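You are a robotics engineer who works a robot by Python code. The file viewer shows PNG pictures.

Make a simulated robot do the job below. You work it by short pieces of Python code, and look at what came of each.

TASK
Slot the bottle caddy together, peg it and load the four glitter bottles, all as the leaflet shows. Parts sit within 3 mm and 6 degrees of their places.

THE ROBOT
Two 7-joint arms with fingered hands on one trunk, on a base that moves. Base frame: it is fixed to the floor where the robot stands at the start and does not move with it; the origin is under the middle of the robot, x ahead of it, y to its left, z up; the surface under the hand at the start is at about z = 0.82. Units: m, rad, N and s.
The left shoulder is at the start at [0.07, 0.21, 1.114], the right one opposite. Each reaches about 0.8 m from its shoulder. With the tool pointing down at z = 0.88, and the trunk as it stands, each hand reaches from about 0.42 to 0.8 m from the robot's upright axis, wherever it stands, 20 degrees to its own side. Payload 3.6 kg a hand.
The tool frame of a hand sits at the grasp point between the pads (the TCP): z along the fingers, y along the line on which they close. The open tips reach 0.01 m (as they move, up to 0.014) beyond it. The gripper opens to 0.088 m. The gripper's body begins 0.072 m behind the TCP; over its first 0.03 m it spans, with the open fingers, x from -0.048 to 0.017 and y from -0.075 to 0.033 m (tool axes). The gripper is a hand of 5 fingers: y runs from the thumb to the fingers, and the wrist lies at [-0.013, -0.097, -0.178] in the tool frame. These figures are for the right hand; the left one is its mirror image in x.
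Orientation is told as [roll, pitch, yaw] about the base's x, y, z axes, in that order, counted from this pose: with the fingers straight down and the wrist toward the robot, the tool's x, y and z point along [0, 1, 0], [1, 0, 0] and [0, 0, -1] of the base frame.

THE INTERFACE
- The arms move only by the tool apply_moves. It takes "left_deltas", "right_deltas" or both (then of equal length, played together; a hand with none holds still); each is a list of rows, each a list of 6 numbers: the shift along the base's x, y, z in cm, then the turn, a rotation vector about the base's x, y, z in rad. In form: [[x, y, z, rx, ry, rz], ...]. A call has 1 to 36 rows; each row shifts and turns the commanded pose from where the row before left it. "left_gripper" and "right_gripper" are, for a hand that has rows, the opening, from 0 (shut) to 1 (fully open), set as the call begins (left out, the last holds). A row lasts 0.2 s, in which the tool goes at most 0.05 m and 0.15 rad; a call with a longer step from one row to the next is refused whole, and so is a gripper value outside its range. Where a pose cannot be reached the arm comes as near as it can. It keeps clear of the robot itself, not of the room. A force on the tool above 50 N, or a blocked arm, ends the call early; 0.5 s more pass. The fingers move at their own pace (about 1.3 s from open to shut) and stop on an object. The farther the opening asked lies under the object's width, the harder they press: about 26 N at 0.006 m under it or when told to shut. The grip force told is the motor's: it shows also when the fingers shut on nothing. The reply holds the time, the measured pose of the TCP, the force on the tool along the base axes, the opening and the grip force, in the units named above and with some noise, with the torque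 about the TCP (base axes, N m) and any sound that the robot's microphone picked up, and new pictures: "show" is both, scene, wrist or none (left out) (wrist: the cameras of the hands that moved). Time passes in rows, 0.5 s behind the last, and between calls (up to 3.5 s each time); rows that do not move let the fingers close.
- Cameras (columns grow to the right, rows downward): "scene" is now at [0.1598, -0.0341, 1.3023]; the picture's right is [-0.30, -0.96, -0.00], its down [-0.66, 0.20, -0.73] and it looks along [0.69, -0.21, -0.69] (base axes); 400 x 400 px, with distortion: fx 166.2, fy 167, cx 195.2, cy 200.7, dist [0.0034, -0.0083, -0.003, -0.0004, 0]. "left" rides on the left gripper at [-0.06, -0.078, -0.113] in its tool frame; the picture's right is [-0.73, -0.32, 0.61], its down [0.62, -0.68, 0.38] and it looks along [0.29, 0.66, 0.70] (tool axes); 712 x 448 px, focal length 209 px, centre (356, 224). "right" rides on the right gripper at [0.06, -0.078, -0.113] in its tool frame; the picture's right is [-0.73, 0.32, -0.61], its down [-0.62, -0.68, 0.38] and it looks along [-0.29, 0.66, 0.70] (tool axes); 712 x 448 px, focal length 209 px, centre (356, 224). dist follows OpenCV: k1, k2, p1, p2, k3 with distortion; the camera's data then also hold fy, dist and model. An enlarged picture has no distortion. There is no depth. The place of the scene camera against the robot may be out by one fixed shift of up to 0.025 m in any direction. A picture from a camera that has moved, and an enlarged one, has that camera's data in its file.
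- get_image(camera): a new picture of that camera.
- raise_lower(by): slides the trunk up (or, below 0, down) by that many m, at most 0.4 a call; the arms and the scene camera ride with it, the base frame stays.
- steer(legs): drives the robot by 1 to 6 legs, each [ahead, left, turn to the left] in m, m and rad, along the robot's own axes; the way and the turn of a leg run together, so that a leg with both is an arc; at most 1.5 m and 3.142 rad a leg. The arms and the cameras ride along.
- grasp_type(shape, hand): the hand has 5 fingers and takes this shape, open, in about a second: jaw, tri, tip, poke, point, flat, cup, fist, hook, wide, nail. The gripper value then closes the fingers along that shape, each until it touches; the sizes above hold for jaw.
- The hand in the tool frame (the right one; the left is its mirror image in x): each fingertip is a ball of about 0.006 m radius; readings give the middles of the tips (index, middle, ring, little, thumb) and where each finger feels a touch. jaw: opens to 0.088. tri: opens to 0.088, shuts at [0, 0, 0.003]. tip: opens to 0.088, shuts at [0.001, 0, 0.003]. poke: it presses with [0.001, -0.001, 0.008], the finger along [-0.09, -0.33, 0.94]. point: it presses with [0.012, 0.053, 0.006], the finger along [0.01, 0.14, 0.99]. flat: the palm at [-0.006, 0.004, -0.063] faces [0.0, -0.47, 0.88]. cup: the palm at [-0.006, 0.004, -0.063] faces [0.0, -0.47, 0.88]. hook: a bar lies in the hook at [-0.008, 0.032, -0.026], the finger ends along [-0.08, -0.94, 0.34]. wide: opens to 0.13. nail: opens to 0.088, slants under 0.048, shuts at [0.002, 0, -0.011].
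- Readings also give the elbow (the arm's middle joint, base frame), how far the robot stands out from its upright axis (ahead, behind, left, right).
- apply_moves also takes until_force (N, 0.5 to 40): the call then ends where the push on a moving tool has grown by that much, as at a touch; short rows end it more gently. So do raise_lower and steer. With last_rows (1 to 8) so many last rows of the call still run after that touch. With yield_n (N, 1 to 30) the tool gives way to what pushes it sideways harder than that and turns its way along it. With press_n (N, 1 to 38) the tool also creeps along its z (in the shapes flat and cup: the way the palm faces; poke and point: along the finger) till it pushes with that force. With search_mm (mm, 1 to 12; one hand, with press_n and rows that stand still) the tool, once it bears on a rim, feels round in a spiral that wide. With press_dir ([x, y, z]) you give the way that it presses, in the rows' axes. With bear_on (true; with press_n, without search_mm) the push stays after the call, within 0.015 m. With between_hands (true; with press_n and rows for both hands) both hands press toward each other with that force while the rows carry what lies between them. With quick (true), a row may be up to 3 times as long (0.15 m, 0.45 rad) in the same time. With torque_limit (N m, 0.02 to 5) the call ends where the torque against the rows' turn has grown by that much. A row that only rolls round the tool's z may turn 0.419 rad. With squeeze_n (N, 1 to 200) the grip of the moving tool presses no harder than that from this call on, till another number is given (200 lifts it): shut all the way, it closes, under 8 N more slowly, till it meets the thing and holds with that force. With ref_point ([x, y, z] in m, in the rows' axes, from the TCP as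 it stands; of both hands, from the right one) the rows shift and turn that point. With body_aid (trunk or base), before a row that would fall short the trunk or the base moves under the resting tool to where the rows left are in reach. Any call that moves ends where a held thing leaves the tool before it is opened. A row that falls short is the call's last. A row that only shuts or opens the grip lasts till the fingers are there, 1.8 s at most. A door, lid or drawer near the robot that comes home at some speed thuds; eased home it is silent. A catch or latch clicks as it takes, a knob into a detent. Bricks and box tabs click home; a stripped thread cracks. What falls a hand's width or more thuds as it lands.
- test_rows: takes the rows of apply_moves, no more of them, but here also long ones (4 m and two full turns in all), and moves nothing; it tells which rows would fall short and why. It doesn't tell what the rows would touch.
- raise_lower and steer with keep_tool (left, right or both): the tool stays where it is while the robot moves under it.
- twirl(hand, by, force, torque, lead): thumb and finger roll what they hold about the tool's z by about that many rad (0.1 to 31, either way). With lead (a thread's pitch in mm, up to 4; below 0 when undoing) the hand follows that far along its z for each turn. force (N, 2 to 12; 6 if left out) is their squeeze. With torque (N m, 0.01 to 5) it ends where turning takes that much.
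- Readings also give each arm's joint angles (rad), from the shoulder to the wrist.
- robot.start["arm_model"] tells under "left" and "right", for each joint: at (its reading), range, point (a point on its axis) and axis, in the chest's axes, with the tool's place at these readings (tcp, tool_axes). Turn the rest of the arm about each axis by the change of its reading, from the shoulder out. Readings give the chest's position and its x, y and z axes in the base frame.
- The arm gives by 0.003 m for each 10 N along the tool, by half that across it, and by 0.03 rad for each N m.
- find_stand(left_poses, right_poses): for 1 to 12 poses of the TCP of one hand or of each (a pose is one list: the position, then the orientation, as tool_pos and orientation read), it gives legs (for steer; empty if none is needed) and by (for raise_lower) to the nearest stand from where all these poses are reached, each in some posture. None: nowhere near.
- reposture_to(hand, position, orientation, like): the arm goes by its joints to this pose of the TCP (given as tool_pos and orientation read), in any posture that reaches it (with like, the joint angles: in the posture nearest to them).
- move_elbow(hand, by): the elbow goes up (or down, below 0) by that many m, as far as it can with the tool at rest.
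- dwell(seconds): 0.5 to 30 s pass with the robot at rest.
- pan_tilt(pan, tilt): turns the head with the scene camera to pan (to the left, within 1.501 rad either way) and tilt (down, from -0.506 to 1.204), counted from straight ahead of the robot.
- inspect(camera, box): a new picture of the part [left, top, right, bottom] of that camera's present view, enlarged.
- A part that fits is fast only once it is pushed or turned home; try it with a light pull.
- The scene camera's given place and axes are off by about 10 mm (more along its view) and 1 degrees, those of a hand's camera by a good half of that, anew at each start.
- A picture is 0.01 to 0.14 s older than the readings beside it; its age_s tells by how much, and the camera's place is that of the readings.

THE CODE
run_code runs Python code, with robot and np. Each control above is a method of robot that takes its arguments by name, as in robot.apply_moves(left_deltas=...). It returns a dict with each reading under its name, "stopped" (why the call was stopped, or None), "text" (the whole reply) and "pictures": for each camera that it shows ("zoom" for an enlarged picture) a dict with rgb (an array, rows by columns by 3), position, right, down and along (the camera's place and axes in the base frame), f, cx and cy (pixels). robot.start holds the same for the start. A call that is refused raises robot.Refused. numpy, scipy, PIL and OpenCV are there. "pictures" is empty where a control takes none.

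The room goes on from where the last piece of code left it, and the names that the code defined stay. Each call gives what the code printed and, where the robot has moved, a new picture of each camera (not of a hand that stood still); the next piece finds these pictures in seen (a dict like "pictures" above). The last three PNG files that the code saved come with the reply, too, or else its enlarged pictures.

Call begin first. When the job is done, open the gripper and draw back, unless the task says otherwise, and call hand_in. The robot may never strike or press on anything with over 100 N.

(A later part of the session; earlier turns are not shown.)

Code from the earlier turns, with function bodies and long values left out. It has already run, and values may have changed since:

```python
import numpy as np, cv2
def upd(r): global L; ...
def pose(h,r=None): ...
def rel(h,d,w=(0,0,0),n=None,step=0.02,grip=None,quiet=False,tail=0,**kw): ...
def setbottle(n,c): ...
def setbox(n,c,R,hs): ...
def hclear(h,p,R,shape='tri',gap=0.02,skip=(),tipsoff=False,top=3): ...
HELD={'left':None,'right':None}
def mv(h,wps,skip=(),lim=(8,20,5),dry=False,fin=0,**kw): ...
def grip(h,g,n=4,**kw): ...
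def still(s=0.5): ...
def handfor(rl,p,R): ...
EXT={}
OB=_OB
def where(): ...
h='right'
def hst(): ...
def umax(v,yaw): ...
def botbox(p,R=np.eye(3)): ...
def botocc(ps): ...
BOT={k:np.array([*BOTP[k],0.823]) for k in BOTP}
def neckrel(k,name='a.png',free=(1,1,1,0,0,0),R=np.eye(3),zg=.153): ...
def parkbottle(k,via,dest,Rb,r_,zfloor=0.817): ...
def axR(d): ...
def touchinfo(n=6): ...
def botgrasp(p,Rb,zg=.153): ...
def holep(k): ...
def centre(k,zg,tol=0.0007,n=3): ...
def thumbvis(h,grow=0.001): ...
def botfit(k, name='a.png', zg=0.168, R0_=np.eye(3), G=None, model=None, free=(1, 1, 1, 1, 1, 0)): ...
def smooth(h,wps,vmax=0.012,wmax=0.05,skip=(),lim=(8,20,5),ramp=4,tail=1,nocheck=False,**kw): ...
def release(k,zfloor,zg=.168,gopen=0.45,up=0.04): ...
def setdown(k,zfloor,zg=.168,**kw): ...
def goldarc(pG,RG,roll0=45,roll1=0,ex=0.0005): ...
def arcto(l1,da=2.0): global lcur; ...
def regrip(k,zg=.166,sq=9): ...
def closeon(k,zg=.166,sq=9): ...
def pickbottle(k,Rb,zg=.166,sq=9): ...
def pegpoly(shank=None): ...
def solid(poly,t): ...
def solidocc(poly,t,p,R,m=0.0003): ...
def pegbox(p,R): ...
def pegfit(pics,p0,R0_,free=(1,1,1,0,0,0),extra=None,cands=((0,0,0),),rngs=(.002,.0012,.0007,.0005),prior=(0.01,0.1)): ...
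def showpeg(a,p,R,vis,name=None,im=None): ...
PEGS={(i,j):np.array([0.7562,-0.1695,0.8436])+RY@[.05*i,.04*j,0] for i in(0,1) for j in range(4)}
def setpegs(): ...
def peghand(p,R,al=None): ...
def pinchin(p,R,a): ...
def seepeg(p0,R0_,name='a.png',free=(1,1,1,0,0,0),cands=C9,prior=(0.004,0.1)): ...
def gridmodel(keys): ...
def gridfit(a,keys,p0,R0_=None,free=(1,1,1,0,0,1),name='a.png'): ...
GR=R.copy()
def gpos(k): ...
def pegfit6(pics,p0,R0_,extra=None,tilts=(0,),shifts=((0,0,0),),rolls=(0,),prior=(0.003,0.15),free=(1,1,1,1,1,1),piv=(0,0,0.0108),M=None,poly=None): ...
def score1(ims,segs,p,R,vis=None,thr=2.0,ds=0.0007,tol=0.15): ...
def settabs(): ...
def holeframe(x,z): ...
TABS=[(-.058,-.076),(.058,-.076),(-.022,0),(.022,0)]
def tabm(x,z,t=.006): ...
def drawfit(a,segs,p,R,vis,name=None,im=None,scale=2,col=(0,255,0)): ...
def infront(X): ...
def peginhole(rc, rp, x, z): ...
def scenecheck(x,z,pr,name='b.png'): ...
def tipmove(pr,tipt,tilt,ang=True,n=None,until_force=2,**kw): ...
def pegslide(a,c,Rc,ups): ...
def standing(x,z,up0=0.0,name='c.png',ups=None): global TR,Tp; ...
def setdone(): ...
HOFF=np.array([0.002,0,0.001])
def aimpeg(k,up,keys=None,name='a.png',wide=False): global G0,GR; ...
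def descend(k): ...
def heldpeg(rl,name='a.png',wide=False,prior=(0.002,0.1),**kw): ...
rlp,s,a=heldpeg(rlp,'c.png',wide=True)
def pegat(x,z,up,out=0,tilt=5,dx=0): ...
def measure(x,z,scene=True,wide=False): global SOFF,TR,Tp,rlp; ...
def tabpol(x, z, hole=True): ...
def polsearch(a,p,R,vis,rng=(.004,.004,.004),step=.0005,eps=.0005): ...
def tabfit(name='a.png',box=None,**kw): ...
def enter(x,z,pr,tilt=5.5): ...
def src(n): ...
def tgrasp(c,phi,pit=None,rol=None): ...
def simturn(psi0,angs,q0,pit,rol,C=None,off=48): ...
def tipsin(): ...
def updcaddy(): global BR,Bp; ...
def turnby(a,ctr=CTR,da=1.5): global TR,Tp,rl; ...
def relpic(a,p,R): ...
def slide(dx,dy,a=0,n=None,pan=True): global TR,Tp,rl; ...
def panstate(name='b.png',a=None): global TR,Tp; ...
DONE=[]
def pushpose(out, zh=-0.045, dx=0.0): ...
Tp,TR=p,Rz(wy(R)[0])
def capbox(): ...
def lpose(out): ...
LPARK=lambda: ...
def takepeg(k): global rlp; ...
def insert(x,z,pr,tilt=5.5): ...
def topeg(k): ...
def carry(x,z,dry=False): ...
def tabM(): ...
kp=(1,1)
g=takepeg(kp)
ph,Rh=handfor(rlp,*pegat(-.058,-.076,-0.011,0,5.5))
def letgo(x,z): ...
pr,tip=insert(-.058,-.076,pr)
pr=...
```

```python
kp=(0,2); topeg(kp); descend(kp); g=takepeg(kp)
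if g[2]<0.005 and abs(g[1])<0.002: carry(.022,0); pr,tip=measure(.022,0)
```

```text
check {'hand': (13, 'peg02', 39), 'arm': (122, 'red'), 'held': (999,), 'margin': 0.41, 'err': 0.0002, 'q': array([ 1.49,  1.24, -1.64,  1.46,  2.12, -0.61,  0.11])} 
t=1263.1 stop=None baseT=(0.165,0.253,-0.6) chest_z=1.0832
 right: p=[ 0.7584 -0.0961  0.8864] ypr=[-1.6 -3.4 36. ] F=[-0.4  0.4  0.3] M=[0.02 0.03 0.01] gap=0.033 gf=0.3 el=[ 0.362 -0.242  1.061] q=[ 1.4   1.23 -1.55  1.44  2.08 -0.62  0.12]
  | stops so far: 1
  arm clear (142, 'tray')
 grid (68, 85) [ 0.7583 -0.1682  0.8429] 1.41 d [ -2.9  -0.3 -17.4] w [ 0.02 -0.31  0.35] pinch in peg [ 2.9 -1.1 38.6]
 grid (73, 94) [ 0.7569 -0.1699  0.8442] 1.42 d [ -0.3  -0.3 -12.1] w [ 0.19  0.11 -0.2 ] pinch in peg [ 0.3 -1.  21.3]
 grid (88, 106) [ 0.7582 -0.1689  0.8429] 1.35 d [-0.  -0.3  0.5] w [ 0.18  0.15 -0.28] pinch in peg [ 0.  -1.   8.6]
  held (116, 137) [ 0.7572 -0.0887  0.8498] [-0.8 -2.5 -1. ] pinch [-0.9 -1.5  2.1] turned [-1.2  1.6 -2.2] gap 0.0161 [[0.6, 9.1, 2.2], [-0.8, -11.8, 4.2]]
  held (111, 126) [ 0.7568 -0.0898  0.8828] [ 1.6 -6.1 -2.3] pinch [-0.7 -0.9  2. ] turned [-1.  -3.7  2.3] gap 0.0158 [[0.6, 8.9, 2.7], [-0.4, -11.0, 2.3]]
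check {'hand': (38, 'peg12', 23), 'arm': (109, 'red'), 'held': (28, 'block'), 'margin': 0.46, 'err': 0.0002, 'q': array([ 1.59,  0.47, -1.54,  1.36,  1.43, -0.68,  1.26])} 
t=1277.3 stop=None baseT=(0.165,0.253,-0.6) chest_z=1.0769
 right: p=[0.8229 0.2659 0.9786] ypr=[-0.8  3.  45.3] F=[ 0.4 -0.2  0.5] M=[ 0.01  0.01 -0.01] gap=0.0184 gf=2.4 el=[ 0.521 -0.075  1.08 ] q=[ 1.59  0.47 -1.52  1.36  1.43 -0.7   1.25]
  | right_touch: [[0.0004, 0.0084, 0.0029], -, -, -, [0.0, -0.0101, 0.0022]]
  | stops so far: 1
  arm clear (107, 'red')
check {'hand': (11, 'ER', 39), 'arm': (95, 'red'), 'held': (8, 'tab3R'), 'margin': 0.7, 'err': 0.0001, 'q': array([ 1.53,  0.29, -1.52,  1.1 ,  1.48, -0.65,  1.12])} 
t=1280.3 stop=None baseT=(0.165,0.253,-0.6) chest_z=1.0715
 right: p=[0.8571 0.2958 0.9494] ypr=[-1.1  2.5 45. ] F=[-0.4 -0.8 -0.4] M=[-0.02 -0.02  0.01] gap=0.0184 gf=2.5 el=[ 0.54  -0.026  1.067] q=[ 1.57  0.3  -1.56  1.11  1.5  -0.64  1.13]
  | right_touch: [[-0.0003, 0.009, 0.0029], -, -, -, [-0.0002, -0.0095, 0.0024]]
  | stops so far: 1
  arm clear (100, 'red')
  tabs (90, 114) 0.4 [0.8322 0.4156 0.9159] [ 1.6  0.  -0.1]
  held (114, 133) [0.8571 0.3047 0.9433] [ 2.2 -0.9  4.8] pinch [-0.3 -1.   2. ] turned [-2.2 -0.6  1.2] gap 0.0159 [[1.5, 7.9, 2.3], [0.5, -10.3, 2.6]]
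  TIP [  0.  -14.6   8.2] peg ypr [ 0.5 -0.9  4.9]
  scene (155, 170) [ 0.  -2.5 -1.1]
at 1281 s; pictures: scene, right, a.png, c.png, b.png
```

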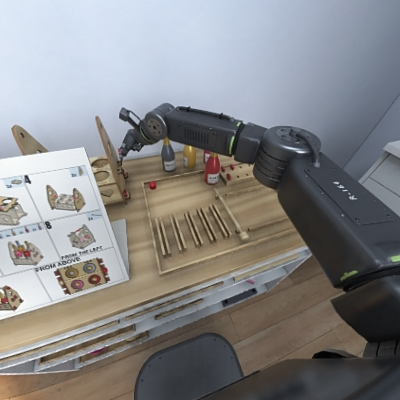

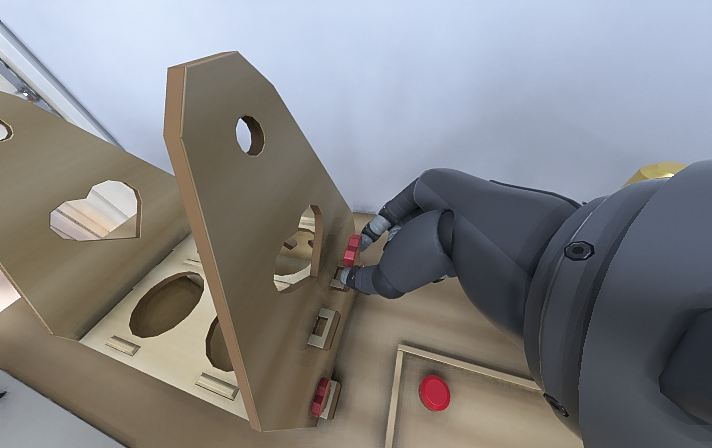

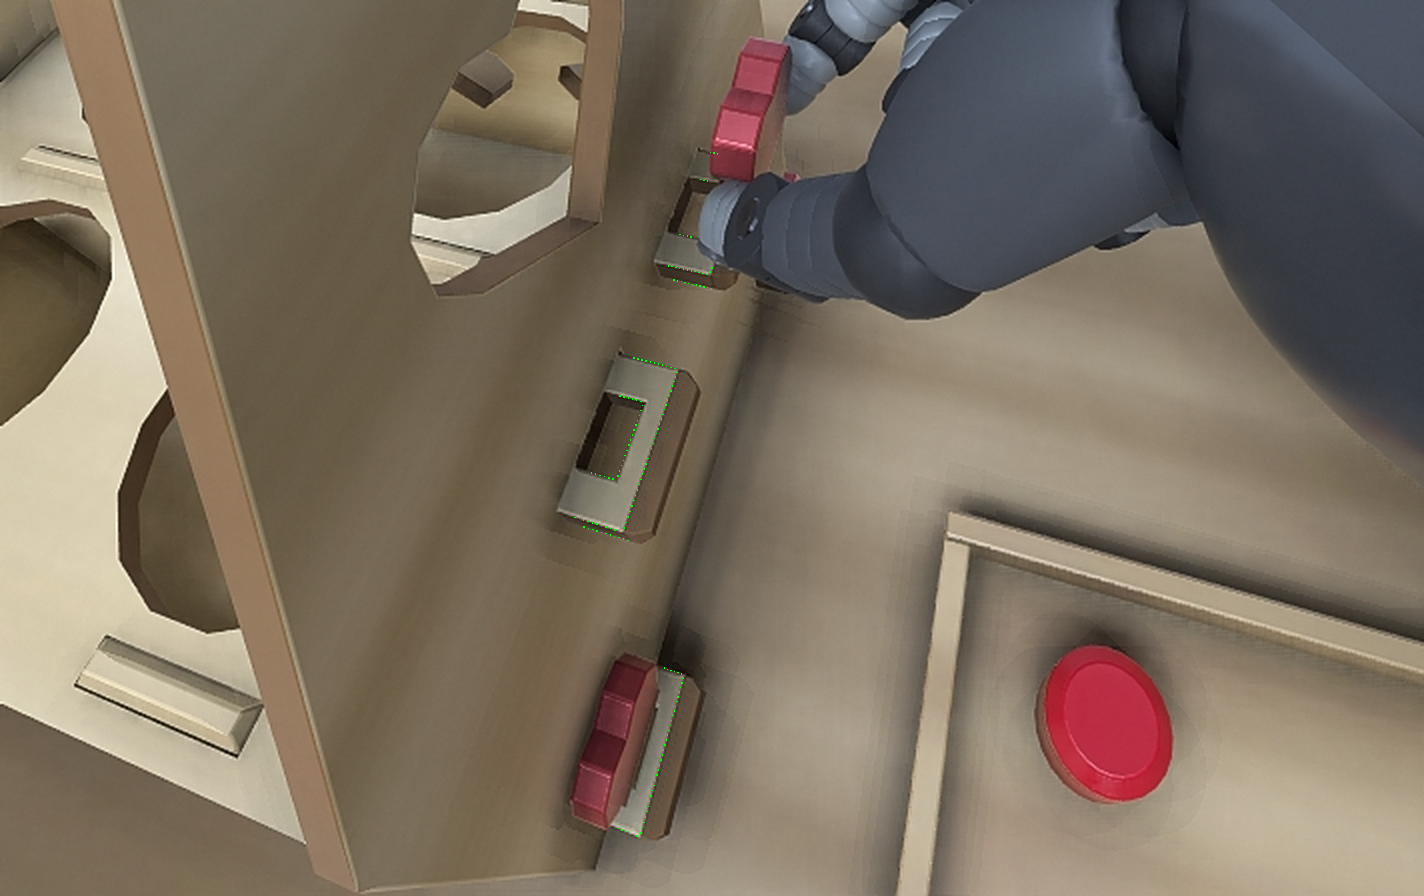

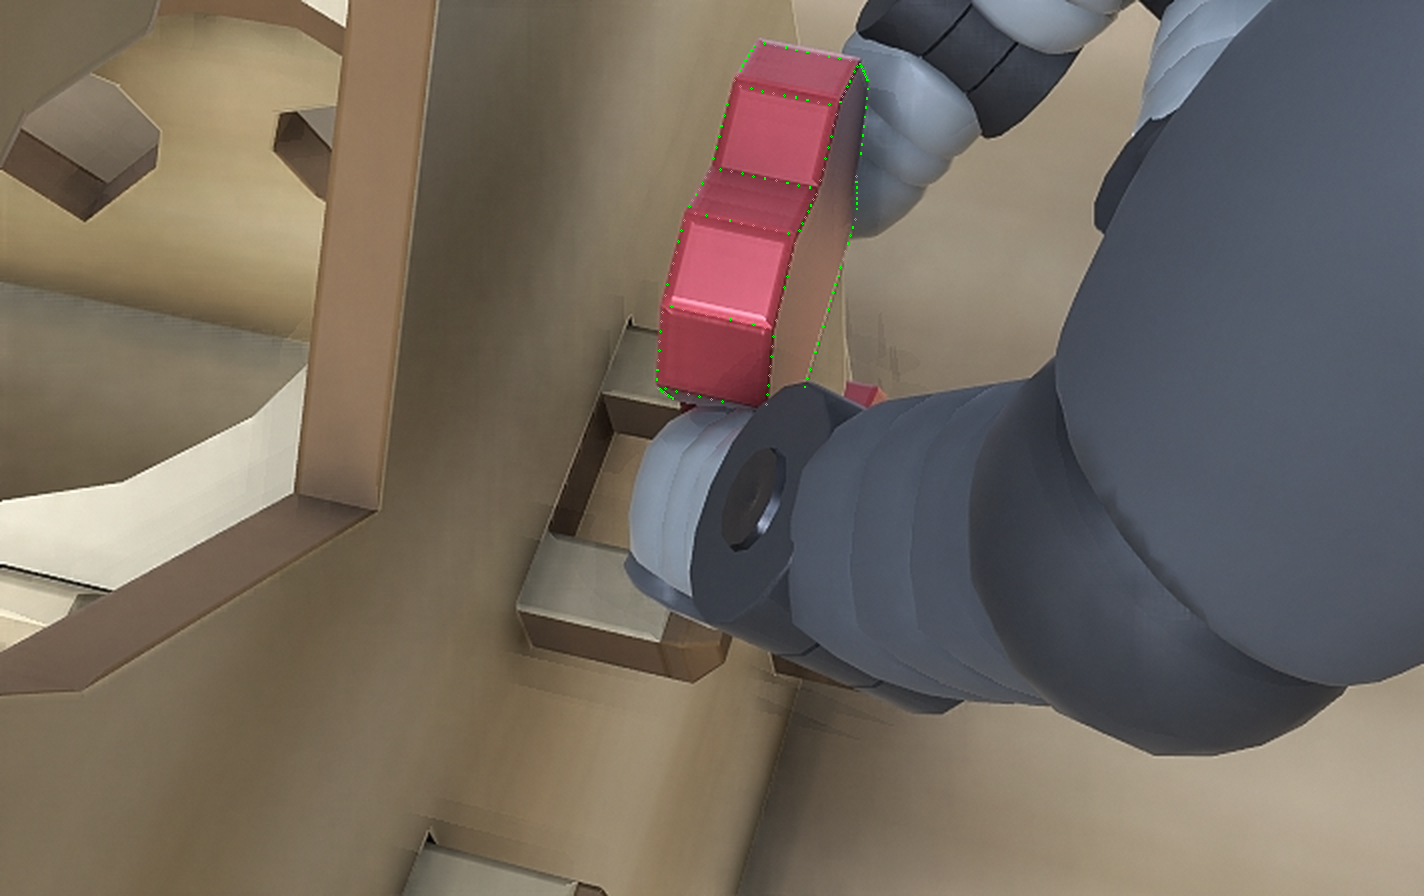

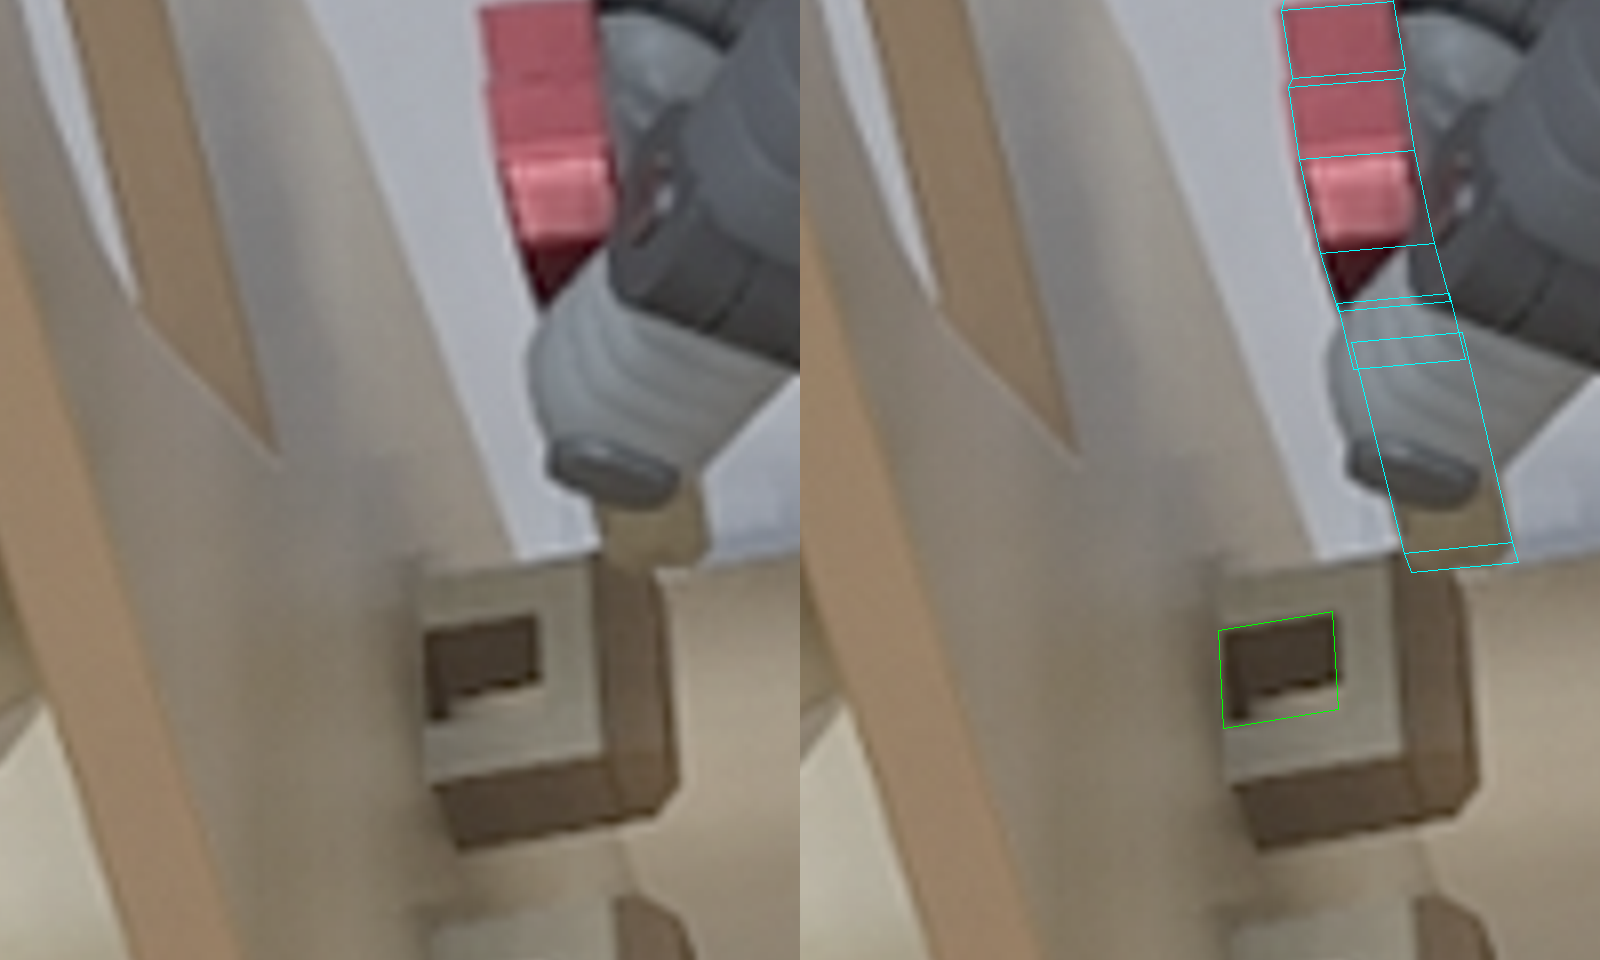

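```python
pr,tip=insert(.022,0,pr)
if tip[2]<-0.007: pr=letgo(.022,0)
```

```text
hand [0.8574 0.3092 0.9453] [-1.5  3.4 45.1] F [-0.22  0.01  0.17] 
  tabs (85, 102) 0.38 [0.8334 0.4141 0.9163] [ 1.7  0.  -0.1]
  held (114, 128) [0.8582 0.3161 0.9389] [0.6 2.3 5.4] pinch [-0.2 -0.8  1.1] turned [ 0.3  2.  -1.3] gap 0.0171 [[-0.4, 9.1, 2.8], [0.5, -11.2, 2.0]]
  TIP [-0.9 -1.6  3.6] peg ypr [-1.1  2.3  5.4]
  hand [0.8582 0.3119 0.9418] [-0.3  1.4 45.6] F [-0.09 -0.24  0.21] 
  hand [0.8578 0.311  0.9373] [-0.3  1.4 45.6] F [ 0.26 -0.3  -0.08] 
  tabs (61, 101) 0.4 [0.8325 0.415  0.9164] [ 1.5 -0.1 -0.3]
  held (124, 134) [0.8573 0.3188 0.9323] [1.7 1.2 5.5] pinch [-0.4 -0.9  0.8] turned [-0.3  1.1 -0.1] gap 0.0175 [[0.5, 9.6, 3.1], [1.4, -12.6, 4.2]]
  TIP [-0.2  0.3 -3.6] peg ypr [0.2 1.3 5.8]
  hand [0.857  0.3119 0.9298] [-0.3  1.4 45.6] F [ 1.18 -1.38  0.4 ] 
  tabs (60, 99) 0.39 [0.8315 0.4139 0.9159] [ 2.  -0.  -0.1]
  held (116, 133) [0.8566 0.3177 0.9251] [ 1.5 -0.8  6. ] pinch [-0.7 -0.9  0.9] turned [ 0.5 -2.   0. ] gap 0.0167 [[-0.5, 8.9, 2.7], [1.0, -12.1, 4.1]]
  TIP [ 0.   0.3 -9.9] peg ypr [-0.5 -0.8  6.1]
  scene (107, 170) [ 0.  -0.5 -1.3]
  hand [0.8579 0.3047 0.9361] [-0.3  1.4 45.6] F [ 0.67 -0.03 -0.1 ] 
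  hand [0.8531 0.2821 0.9586] [-0.3  1.4 45.6] F [ 0.16  0.19 -0.14] 
  tabs (129, 139) 0.38 [0.8329 0.416  0.9144] [ 1.4 -0.2 -0.4]
  standing (119, 154) [ 0.2 -0.7  0.5] [-0.4 -1.4  0.5]
  scene (73, 85) [ 0.  -2.1 -0.3]
at 1294 s; pictures: scene, right, a.png, c.png, b.png
```

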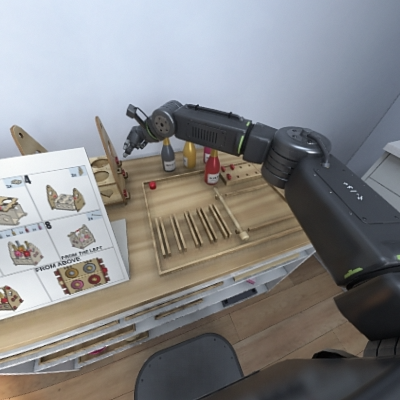

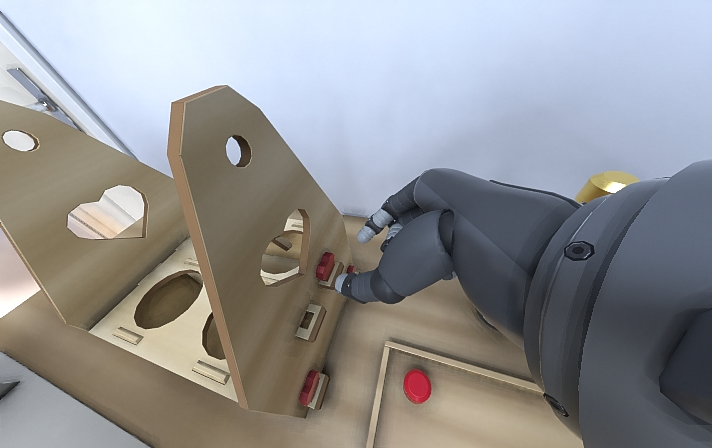

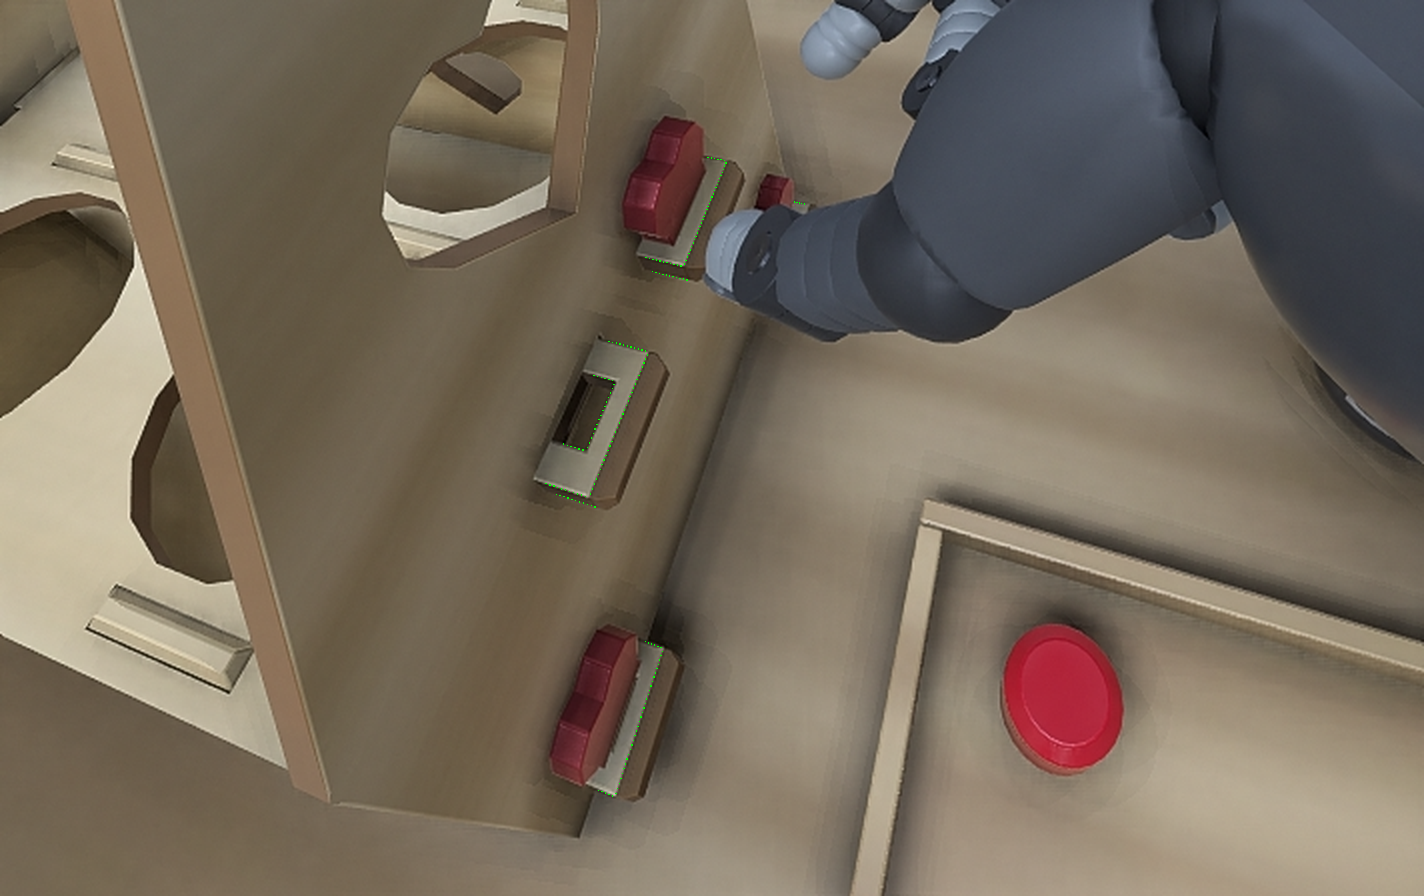

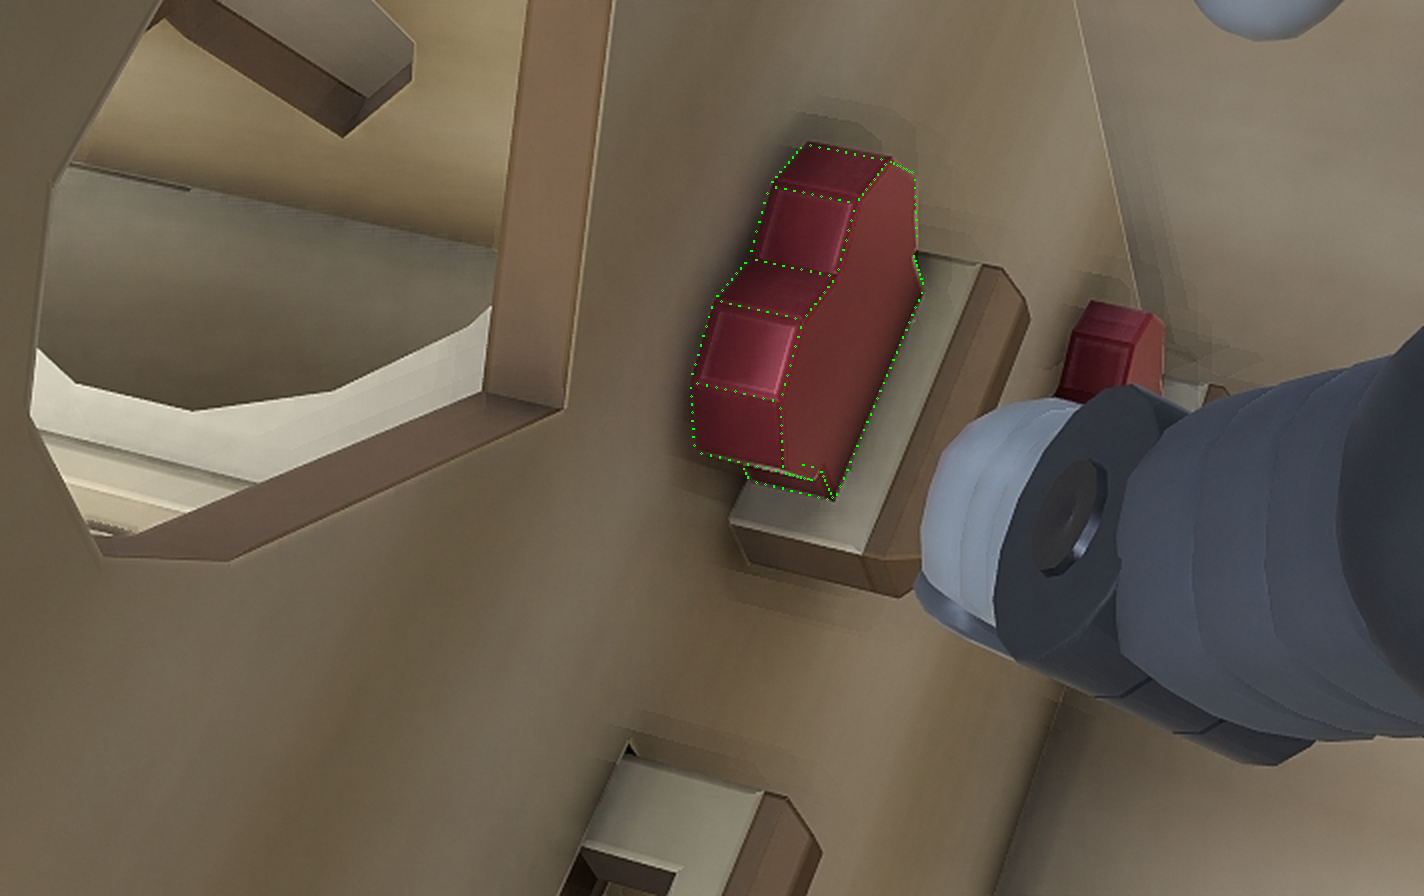

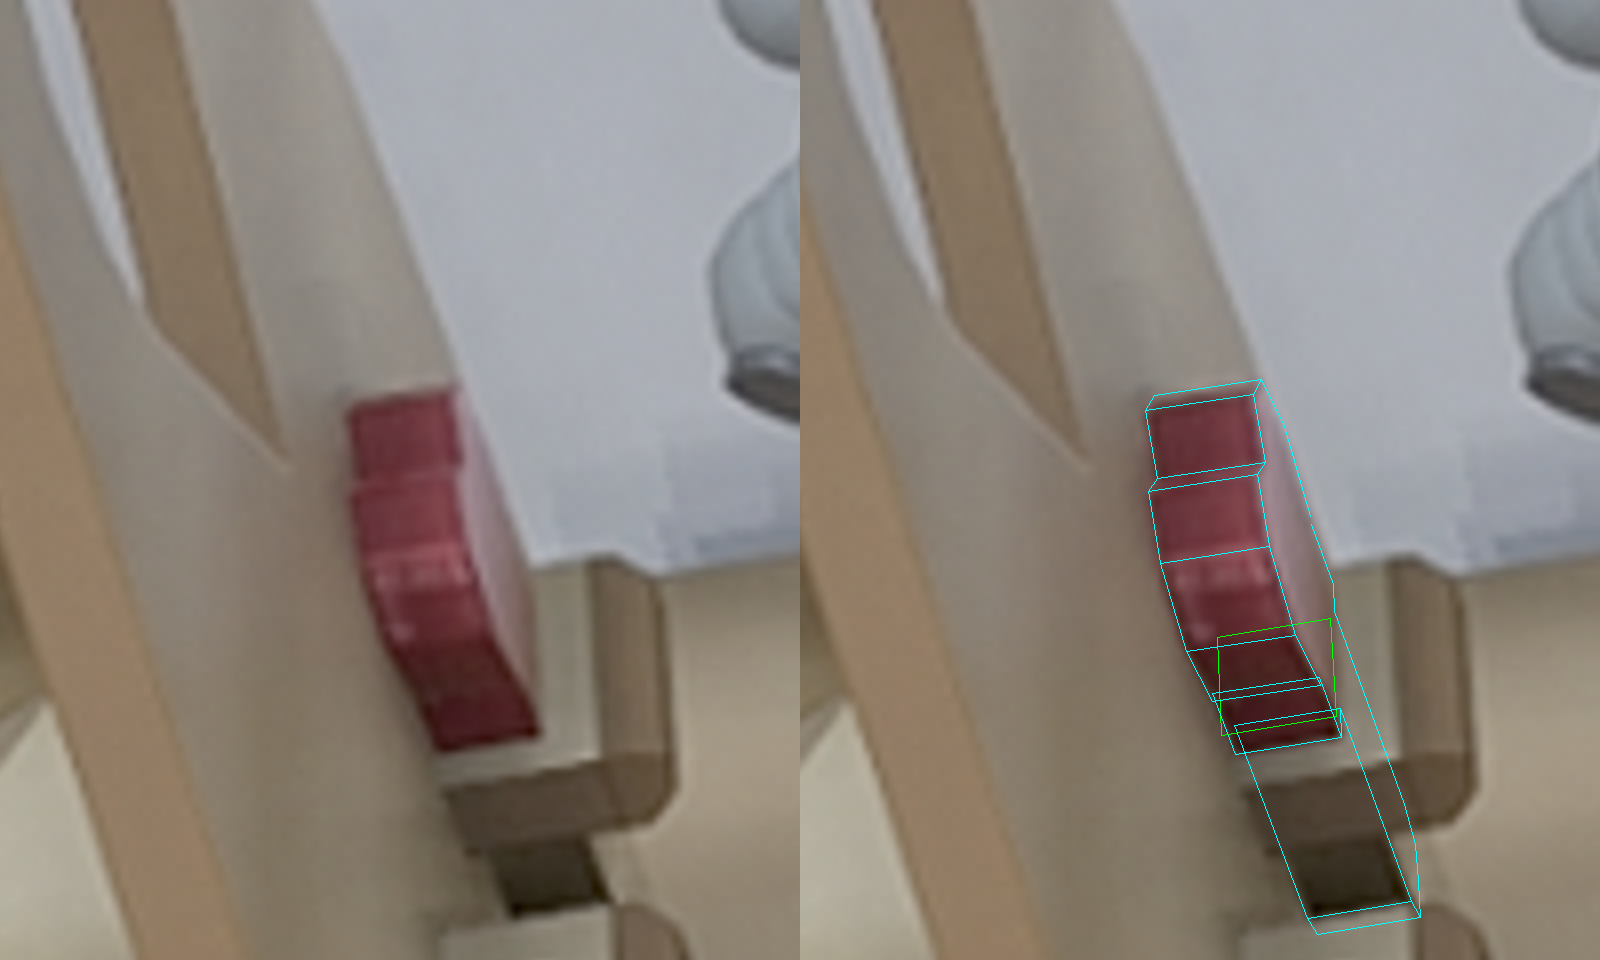

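```python
import inspect as _i
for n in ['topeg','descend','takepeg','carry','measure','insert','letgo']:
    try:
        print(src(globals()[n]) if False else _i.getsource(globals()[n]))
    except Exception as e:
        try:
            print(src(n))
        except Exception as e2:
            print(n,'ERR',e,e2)
print(pose('right'), where())
```

```text
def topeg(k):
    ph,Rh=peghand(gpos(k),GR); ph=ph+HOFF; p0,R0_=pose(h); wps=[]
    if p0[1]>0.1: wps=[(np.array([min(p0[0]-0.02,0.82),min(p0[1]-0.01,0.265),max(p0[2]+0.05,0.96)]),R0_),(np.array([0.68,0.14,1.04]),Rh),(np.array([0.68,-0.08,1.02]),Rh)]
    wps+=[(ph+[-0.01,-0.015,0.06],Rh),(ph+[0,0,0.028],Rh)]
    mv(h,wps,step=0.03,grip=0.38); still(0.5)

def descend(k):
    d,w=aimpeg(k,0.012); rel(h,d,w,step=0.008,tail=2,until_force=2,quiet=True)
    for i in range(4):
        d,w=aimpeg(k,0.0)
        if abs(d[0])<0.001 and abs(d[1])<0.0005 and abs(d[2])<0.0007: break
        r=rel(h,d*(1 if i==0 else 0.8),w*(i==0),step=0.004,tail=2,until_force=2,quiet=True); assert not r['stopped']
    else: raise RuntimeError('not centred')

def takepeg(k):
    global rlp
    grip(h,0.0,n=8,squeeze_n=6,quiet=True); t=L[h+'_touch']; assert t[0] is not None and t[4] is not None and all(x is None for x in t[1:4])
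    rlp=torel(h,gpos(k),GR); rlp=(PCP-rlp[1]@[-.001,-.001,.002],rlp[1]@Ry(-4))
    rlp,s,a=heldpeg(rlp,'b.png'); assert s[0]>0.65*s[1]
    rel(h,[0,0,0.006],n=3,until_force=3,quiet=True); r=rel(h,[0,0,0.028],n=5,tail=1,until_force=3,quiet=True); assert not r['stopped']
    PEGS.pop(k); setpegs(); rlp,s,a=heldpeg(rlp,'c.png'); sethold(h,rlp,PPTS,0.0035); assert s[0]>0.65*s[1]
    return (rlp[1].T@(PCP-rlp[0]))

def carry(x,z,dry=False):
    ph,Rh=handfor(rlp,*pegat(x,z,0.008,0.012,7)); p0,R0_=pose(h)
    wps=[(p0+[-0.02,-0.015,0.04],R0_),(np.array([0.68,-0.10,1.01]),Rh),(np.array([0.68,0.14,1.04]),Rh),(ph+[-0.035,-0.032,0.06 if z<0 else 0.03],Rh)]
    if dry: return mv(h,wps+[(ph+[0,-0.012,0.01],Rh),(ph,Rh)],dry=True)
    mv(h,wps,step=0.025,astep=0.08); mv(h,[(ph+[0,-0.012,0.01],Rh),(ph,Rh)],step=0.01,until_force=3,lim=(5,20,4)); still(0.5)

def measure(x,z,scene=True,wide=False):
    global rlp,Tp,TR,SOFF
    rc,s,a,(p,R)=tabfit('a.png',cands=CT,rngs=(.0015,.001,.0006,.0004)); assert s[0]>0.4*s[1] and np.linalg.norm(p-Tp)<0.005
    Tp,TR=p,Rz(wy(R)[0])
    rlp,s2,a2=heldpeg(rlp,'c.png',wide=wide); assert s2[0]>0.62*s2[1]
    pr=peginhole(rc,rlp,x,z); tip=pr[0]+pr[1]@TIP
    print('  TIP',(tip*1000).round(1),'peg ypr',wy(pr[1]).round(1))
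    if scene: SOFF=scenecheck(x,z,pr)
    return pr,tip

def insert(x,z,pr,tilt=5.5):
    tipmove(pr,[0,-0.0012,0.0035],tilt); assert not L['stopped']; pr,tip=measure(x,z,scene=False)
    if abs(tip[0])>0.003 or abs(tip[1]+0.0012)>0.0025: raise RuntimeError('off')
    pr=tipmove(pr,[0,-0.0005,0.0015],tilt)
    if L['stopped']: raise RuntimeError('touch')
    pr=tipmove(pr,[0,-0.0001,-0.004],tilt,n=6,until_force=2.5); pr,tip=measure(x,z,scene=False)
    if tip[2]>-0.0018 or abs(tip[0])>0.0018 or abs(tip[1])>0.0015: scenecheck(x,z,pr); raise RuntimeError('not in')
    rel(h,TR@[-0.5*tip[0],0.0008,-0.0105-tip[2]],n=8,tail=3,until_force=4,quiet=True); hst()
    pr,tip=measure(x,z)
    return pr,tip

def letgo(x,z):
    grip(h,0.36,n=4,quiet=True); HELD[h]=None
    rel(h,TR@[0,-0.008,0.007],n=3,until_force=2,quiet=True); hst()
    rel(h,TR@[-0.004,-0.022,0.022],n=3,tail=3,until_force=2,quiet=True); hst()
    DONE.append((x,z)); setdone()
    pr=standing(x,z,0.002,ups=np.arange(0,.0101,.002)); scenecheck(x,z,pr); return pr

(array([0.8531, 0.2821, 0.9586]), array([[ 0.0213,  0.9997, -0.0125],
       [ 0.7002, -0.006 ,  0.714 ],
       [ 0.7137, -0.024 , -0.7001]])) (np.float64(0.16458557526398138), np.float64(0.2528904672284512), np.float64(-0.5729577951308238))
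at 1294 s; pictures: none, as the robot has not moved
```

```python
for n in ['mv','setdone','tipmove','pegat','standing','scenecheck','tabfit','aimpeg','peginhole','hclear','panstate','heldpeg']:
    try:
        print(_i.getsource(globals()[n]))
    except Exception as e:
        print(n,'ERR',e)
print(list(OB.keys()))
p=robot.get_image(camera='scene')['pictures']['scene']
from PIL import Image
Image.fromarray(p['rgb']).resize((800,800)).save('a.png')
p=robot.get_image(camera='right')['pictures']['right']
Image.fromarray(p['rgb']).resize((1068,672)).save('b.png')
```

```text
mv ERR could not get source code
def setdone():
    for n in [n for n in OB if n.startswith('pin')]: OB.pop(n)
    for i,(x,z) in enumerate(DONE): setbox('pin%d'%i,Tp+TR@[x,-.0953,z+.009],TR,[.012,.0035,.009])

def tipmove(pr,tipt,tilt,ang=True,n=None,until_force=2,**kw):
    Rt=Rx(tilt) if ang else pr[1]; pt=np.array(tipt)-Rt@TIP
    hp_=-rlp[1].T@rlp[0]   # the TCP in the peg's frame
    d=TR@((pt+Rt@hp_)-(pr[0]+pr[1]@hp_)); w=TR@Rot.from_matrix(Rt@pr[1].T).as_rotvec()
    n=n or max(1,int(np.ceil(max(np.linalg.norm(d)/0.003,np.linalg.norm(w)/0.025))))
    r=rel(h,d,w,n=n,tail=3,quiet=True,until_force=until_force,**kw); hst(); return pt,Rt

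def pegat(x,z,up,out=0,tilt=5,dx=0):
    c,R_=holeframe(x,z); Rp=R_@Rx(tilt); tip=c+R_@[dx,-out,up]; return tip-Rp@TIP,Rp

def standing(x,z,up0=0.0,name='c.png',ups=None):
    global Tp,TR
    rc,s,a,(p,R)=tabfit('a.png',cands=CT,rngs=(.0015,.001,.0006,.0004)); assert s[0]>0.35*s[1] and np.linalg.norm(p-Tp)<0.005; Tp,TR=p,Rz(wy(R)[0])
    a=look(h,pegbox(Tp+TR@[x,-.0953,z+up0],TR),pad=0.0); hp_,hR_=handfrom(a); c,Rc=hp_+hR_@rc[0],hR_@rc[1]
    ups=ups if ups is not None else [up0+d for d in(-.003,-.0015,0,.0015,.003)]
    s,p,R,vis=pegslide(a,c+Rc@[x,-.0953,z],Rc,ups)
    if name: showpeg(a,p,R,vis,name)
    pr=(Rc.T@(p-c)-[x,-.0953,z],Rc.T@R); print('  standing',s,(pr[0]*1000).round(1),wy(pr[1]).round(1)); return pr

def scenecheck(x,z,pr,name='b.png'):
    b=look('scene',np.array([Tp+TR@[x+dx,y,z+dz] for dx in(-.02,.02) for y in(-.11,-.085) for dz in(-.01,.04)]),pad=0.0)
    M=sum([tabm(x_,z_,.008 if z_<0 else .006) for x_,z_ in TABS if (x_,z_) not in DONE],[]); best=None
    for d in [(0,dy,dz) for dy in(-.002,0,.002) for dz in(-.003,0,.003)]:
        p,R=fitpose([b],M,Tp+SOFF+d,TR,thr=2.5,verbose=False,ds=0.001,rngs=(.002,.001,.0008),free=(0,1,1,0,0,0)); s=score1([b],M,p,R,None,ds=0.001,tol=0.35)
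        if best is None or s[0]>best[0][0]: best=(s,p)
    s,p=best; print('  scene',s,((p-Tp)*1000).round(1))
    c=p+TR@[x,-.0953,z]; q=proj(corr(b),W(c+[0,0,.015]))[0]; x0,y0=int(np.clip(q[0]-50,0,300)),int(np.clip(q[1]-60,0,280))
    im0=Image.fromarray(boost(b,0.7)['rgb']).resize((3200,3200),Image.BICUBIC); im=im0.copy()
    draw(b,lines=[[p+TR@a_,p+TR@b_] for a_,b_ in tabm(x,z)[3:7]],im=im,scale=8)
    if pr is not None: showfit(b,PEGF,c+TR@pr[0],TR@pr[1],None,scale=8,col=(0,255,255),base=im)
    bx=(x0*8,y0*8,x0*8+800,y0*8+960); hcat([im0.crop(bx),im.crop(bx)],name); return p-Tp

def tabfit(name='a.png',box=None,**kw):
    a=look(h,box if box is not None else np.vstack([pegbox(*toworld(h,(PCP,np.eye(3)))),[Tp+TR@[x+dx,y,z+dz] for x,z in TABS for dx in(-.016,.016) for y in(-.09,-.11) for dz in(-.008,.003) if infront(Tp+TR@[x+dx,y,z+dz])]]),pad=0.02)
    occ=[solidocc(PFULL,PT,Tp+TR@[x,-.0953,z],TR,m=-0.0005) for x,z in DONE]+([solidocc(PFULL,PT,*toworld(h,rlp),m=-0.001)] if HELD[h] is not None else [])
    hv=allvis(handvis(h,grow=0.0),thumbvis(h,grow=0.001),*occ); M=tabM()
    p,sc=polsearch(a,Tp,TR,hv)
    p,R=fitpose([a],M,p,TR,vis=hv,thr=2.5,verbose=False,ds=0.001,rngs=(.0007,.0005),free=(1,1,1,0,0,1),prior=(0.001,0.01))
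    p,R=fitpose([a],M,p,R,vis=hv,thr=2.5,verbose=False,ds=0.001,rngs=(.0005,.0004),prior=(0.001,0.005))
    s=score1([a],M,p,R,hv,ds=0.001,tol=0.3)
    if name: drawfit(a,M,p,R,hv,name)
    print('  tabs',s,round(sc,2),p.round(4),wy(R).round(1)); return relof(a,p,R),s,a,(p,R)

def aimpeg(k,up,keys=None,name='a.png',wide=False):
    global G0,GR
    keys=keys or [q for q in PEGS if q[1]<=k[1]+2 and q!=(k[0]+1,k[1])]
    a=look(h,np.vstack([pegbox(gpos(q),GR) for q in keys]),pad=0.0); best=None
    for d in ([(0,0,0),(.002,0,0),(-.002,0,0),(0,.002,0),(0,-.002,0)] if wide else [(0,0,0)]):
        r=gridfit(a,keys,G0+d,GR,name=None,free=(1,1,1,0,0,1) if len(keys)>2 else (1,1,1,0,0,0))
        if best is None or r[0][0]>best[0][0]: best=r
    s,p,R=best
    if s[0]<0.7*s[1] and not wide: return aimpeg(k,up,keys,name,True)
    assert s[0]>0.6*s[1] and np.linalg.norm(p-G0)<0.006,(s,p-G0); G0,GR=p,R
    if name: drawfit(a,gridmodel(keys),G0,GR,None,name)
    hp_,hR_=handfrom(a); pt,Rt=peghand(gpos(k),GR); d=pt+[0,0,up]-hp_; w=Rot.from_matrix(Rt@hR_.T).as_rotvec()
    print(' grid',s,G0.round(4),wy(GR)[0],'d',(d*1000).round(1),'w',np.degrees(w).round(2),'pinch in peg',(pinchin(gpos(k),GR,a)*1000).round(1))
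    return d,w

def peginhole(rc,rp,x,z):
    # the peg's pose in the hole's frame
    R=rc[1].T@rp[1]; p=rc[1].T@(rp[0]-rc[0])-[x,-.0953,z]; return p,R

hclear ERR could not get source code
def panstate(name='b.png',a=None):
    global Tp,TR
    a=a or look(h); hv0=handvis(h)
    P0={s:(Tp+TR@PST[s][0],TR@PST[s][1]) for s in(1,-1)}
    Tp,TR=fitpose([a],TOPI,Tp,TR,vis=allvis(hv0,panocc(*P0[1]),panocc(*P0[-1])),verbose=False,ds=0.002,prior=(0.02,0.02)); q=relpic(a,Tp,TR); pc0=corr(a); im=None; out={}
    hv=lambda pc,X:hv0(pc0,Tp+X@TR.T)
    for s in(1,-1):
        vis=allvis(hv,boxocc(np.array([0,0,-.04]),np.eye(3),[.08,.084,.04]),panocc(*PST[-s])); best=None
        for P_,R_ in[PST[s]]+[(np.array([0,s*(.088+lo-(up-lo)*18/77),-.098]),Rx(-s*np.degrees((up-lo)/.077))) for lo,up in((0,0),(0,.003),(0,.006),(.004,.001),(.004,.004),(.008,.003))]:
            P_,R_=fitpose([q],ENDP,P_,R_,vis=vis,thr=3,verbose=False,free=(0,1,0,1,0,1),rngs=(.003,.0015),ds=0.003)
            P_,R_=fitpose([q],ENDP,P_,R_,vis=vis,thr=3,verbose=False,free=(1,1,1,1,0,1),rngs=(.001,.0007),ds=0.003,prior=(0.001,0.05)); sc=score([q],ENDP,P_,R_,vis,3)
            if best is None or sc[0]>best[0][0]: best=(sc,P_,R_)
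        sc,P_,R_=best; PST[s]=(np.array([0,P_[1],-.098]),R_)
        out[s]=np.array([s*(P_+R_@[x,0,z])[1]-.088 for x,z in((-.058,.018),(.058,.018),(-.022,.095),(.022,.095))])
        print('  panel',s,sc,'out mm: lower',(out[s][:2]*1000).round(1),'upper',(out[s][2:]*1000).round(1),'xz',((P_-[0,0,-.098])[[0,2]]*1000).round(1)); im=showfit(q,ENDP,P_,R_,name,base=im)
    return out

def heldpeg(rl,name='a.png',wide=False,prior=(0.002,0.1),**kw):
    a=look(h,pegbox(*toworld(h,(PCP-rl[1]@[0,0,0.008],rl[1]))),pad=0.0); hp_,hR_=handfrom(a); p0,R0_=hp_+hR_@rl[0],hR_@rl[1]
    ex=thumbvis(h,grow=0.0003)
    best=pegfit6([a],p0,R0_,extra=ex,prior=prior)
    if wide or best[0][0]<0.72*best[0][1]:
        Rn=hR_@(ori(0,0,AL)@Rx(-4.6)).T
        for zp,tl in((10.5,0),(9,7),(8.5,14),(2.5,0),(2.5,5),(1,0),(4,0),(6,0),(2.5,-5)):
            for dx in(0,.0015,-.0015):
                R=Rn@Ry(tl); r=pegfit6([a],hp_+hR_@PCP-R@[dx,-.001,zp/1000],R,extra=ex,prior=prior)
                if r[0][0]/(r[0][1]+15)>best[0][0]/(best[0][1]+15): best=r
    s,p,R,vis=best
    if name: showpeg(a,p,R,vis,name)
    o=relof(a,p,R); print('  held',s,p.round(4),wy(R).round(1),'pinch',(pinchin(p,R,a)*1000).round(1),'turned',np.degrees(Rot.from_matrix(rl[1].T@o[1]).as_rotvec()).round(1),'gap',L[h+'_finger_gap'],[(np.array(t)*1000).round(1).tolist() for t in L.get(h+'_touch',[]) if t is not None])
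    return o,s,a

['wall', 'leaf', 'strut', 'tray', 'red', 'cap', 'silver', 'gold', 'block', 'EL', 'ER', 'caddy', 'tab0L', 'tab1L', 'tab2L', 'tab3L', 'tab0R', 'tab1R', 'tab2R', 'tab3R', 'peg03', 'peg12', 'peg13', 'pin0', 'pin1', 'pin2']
at 1294 s; pictures: a.png, b.png
```

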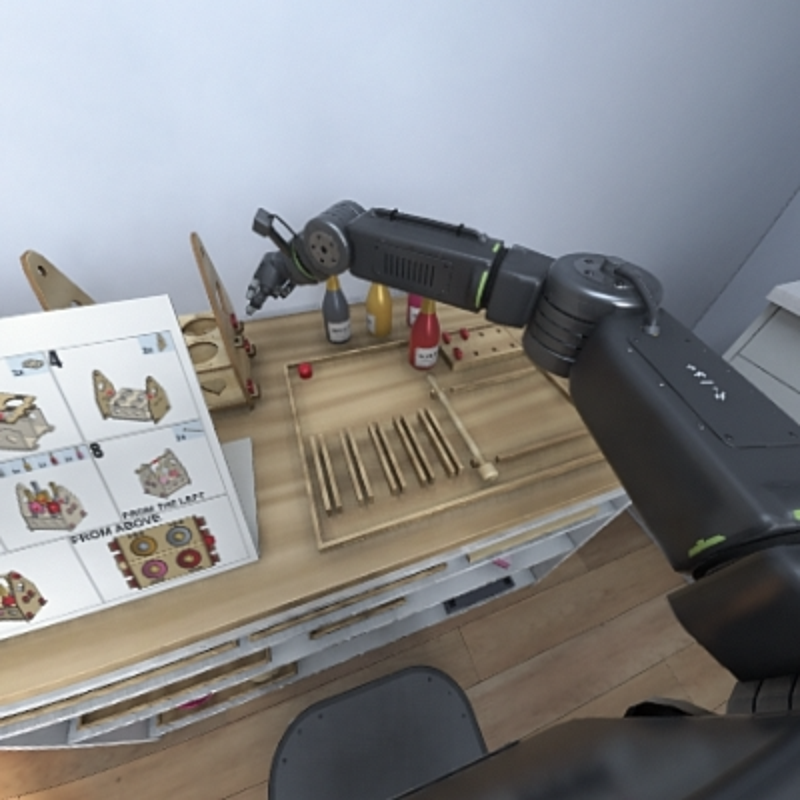

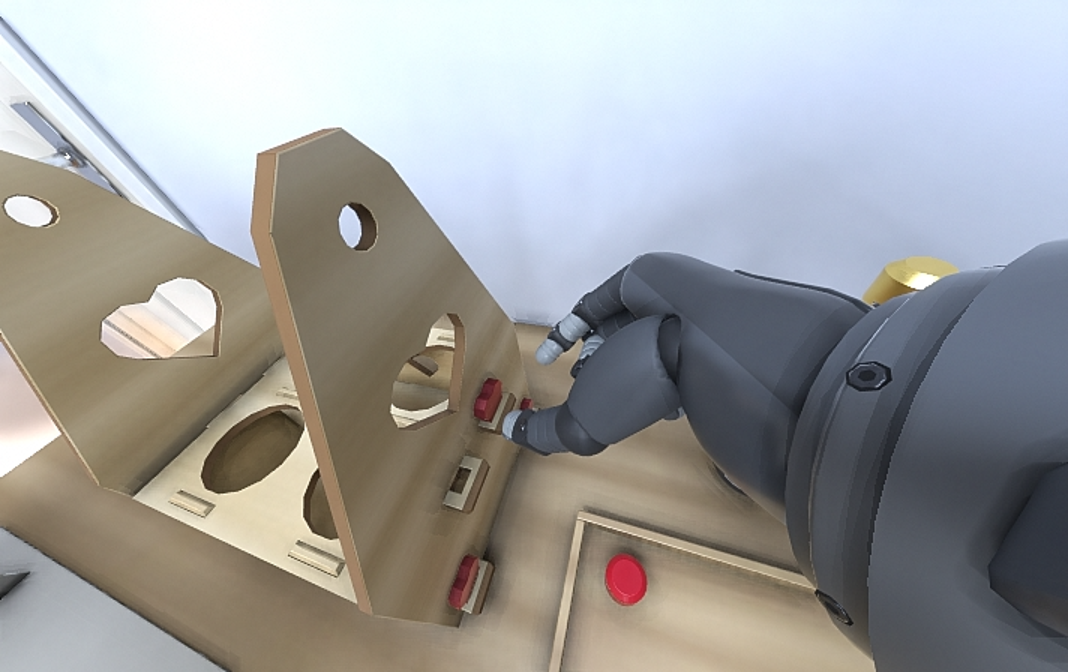

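```python
def setdone():
    for n in [n for n in OB if n.startswith('pin') and n!='pink']: OB.pop(n)
    for i,(x,z) in enumerate(DONE): setbox('pin%d'%i,Tp+TR@[x,-.0953,z+.009],TR,[.012,.0035,.009])
print(BOT)
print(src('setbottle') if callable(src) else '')
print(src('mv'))
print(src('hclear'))
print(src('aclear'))
print({k:gpos(k).round(4) for k in PEGS})
```

```text
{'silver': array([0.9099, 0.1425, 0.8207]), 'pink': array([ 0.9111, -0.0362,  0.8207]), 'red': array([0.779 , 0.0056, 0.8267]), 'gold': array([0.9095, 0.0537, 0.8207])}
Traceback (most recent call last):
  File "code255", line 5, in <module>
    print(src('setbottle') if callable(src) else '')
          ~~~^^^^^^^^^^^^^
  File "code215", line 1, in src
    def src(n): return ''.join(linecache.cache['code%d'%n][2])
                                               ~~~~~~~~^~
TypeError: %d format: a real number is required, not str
at 1294 s; pictures: none, as the robot has not moved
```

```python
import subprocess
setbottle('pink',BOT['pink'])
kp=(1,2); topeg(kp); descend(kp)
```

```text
check {'hand': (13, 'peg12', 39), 'arm': (96, 'red'), 'held': (999,), 'margin': 0.42, 'err': 0.0002, 'q': array([ 1.43,  1.06, -1.53,  1.18,  2.16, -0.71,  0.02])} 
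t=1300.7 stop=None baseT=(0.165,0.253,-0.6) chest_z=1.0758
 right: p=[ 0.8099 -0.0945  0.8864] ypr=[-1.3 -4.  36. ] F=[ 0.6 -0.6  0.5] M=[0.   0.02 0.01] gap=0.0325 gf=0.0 el=[ 0.407 -0.214  1.049] q=[ 1.4   1.05 -1.49  1.18  2.13 -0.7   0.03]
  | stops so far: 1
  arm clear (134, 'block')
 grid (59, 81) [ 0.7581 -0.1697  0.8444] 1.39 d [ -3.   -1.2 -17.8] w [ 0.21  0.16 -0.05] pinch in peg [ 3.1 -0.2 39. ]
 grid (64, 89) [ 0.7578 -0.1697  0.8433] 1.42 d [  0.4   0.3 -11.8] w [-0.52 -0.17 -0.07] pinch in peg [-0.5 -1.5 21.1]
 grid (78, 100) [ 0.7579 -0.169   0.8423] 1.39 d [ 0.2 -0.1 -0.9] w [ 0.22  0.2  -0.07] pinch in peg [-0.2 -1.2 10.1]
 grid (72, 93) [ 0.7573 -0.1698  0.8428] 1.38 d [-0.6 -0.3 -0.6] w [ 0.28  0.14 -0.03] pinch in peg [ 0.6 -1.   9.7]
at 1305 s; pictures: scene, right, a.png
```

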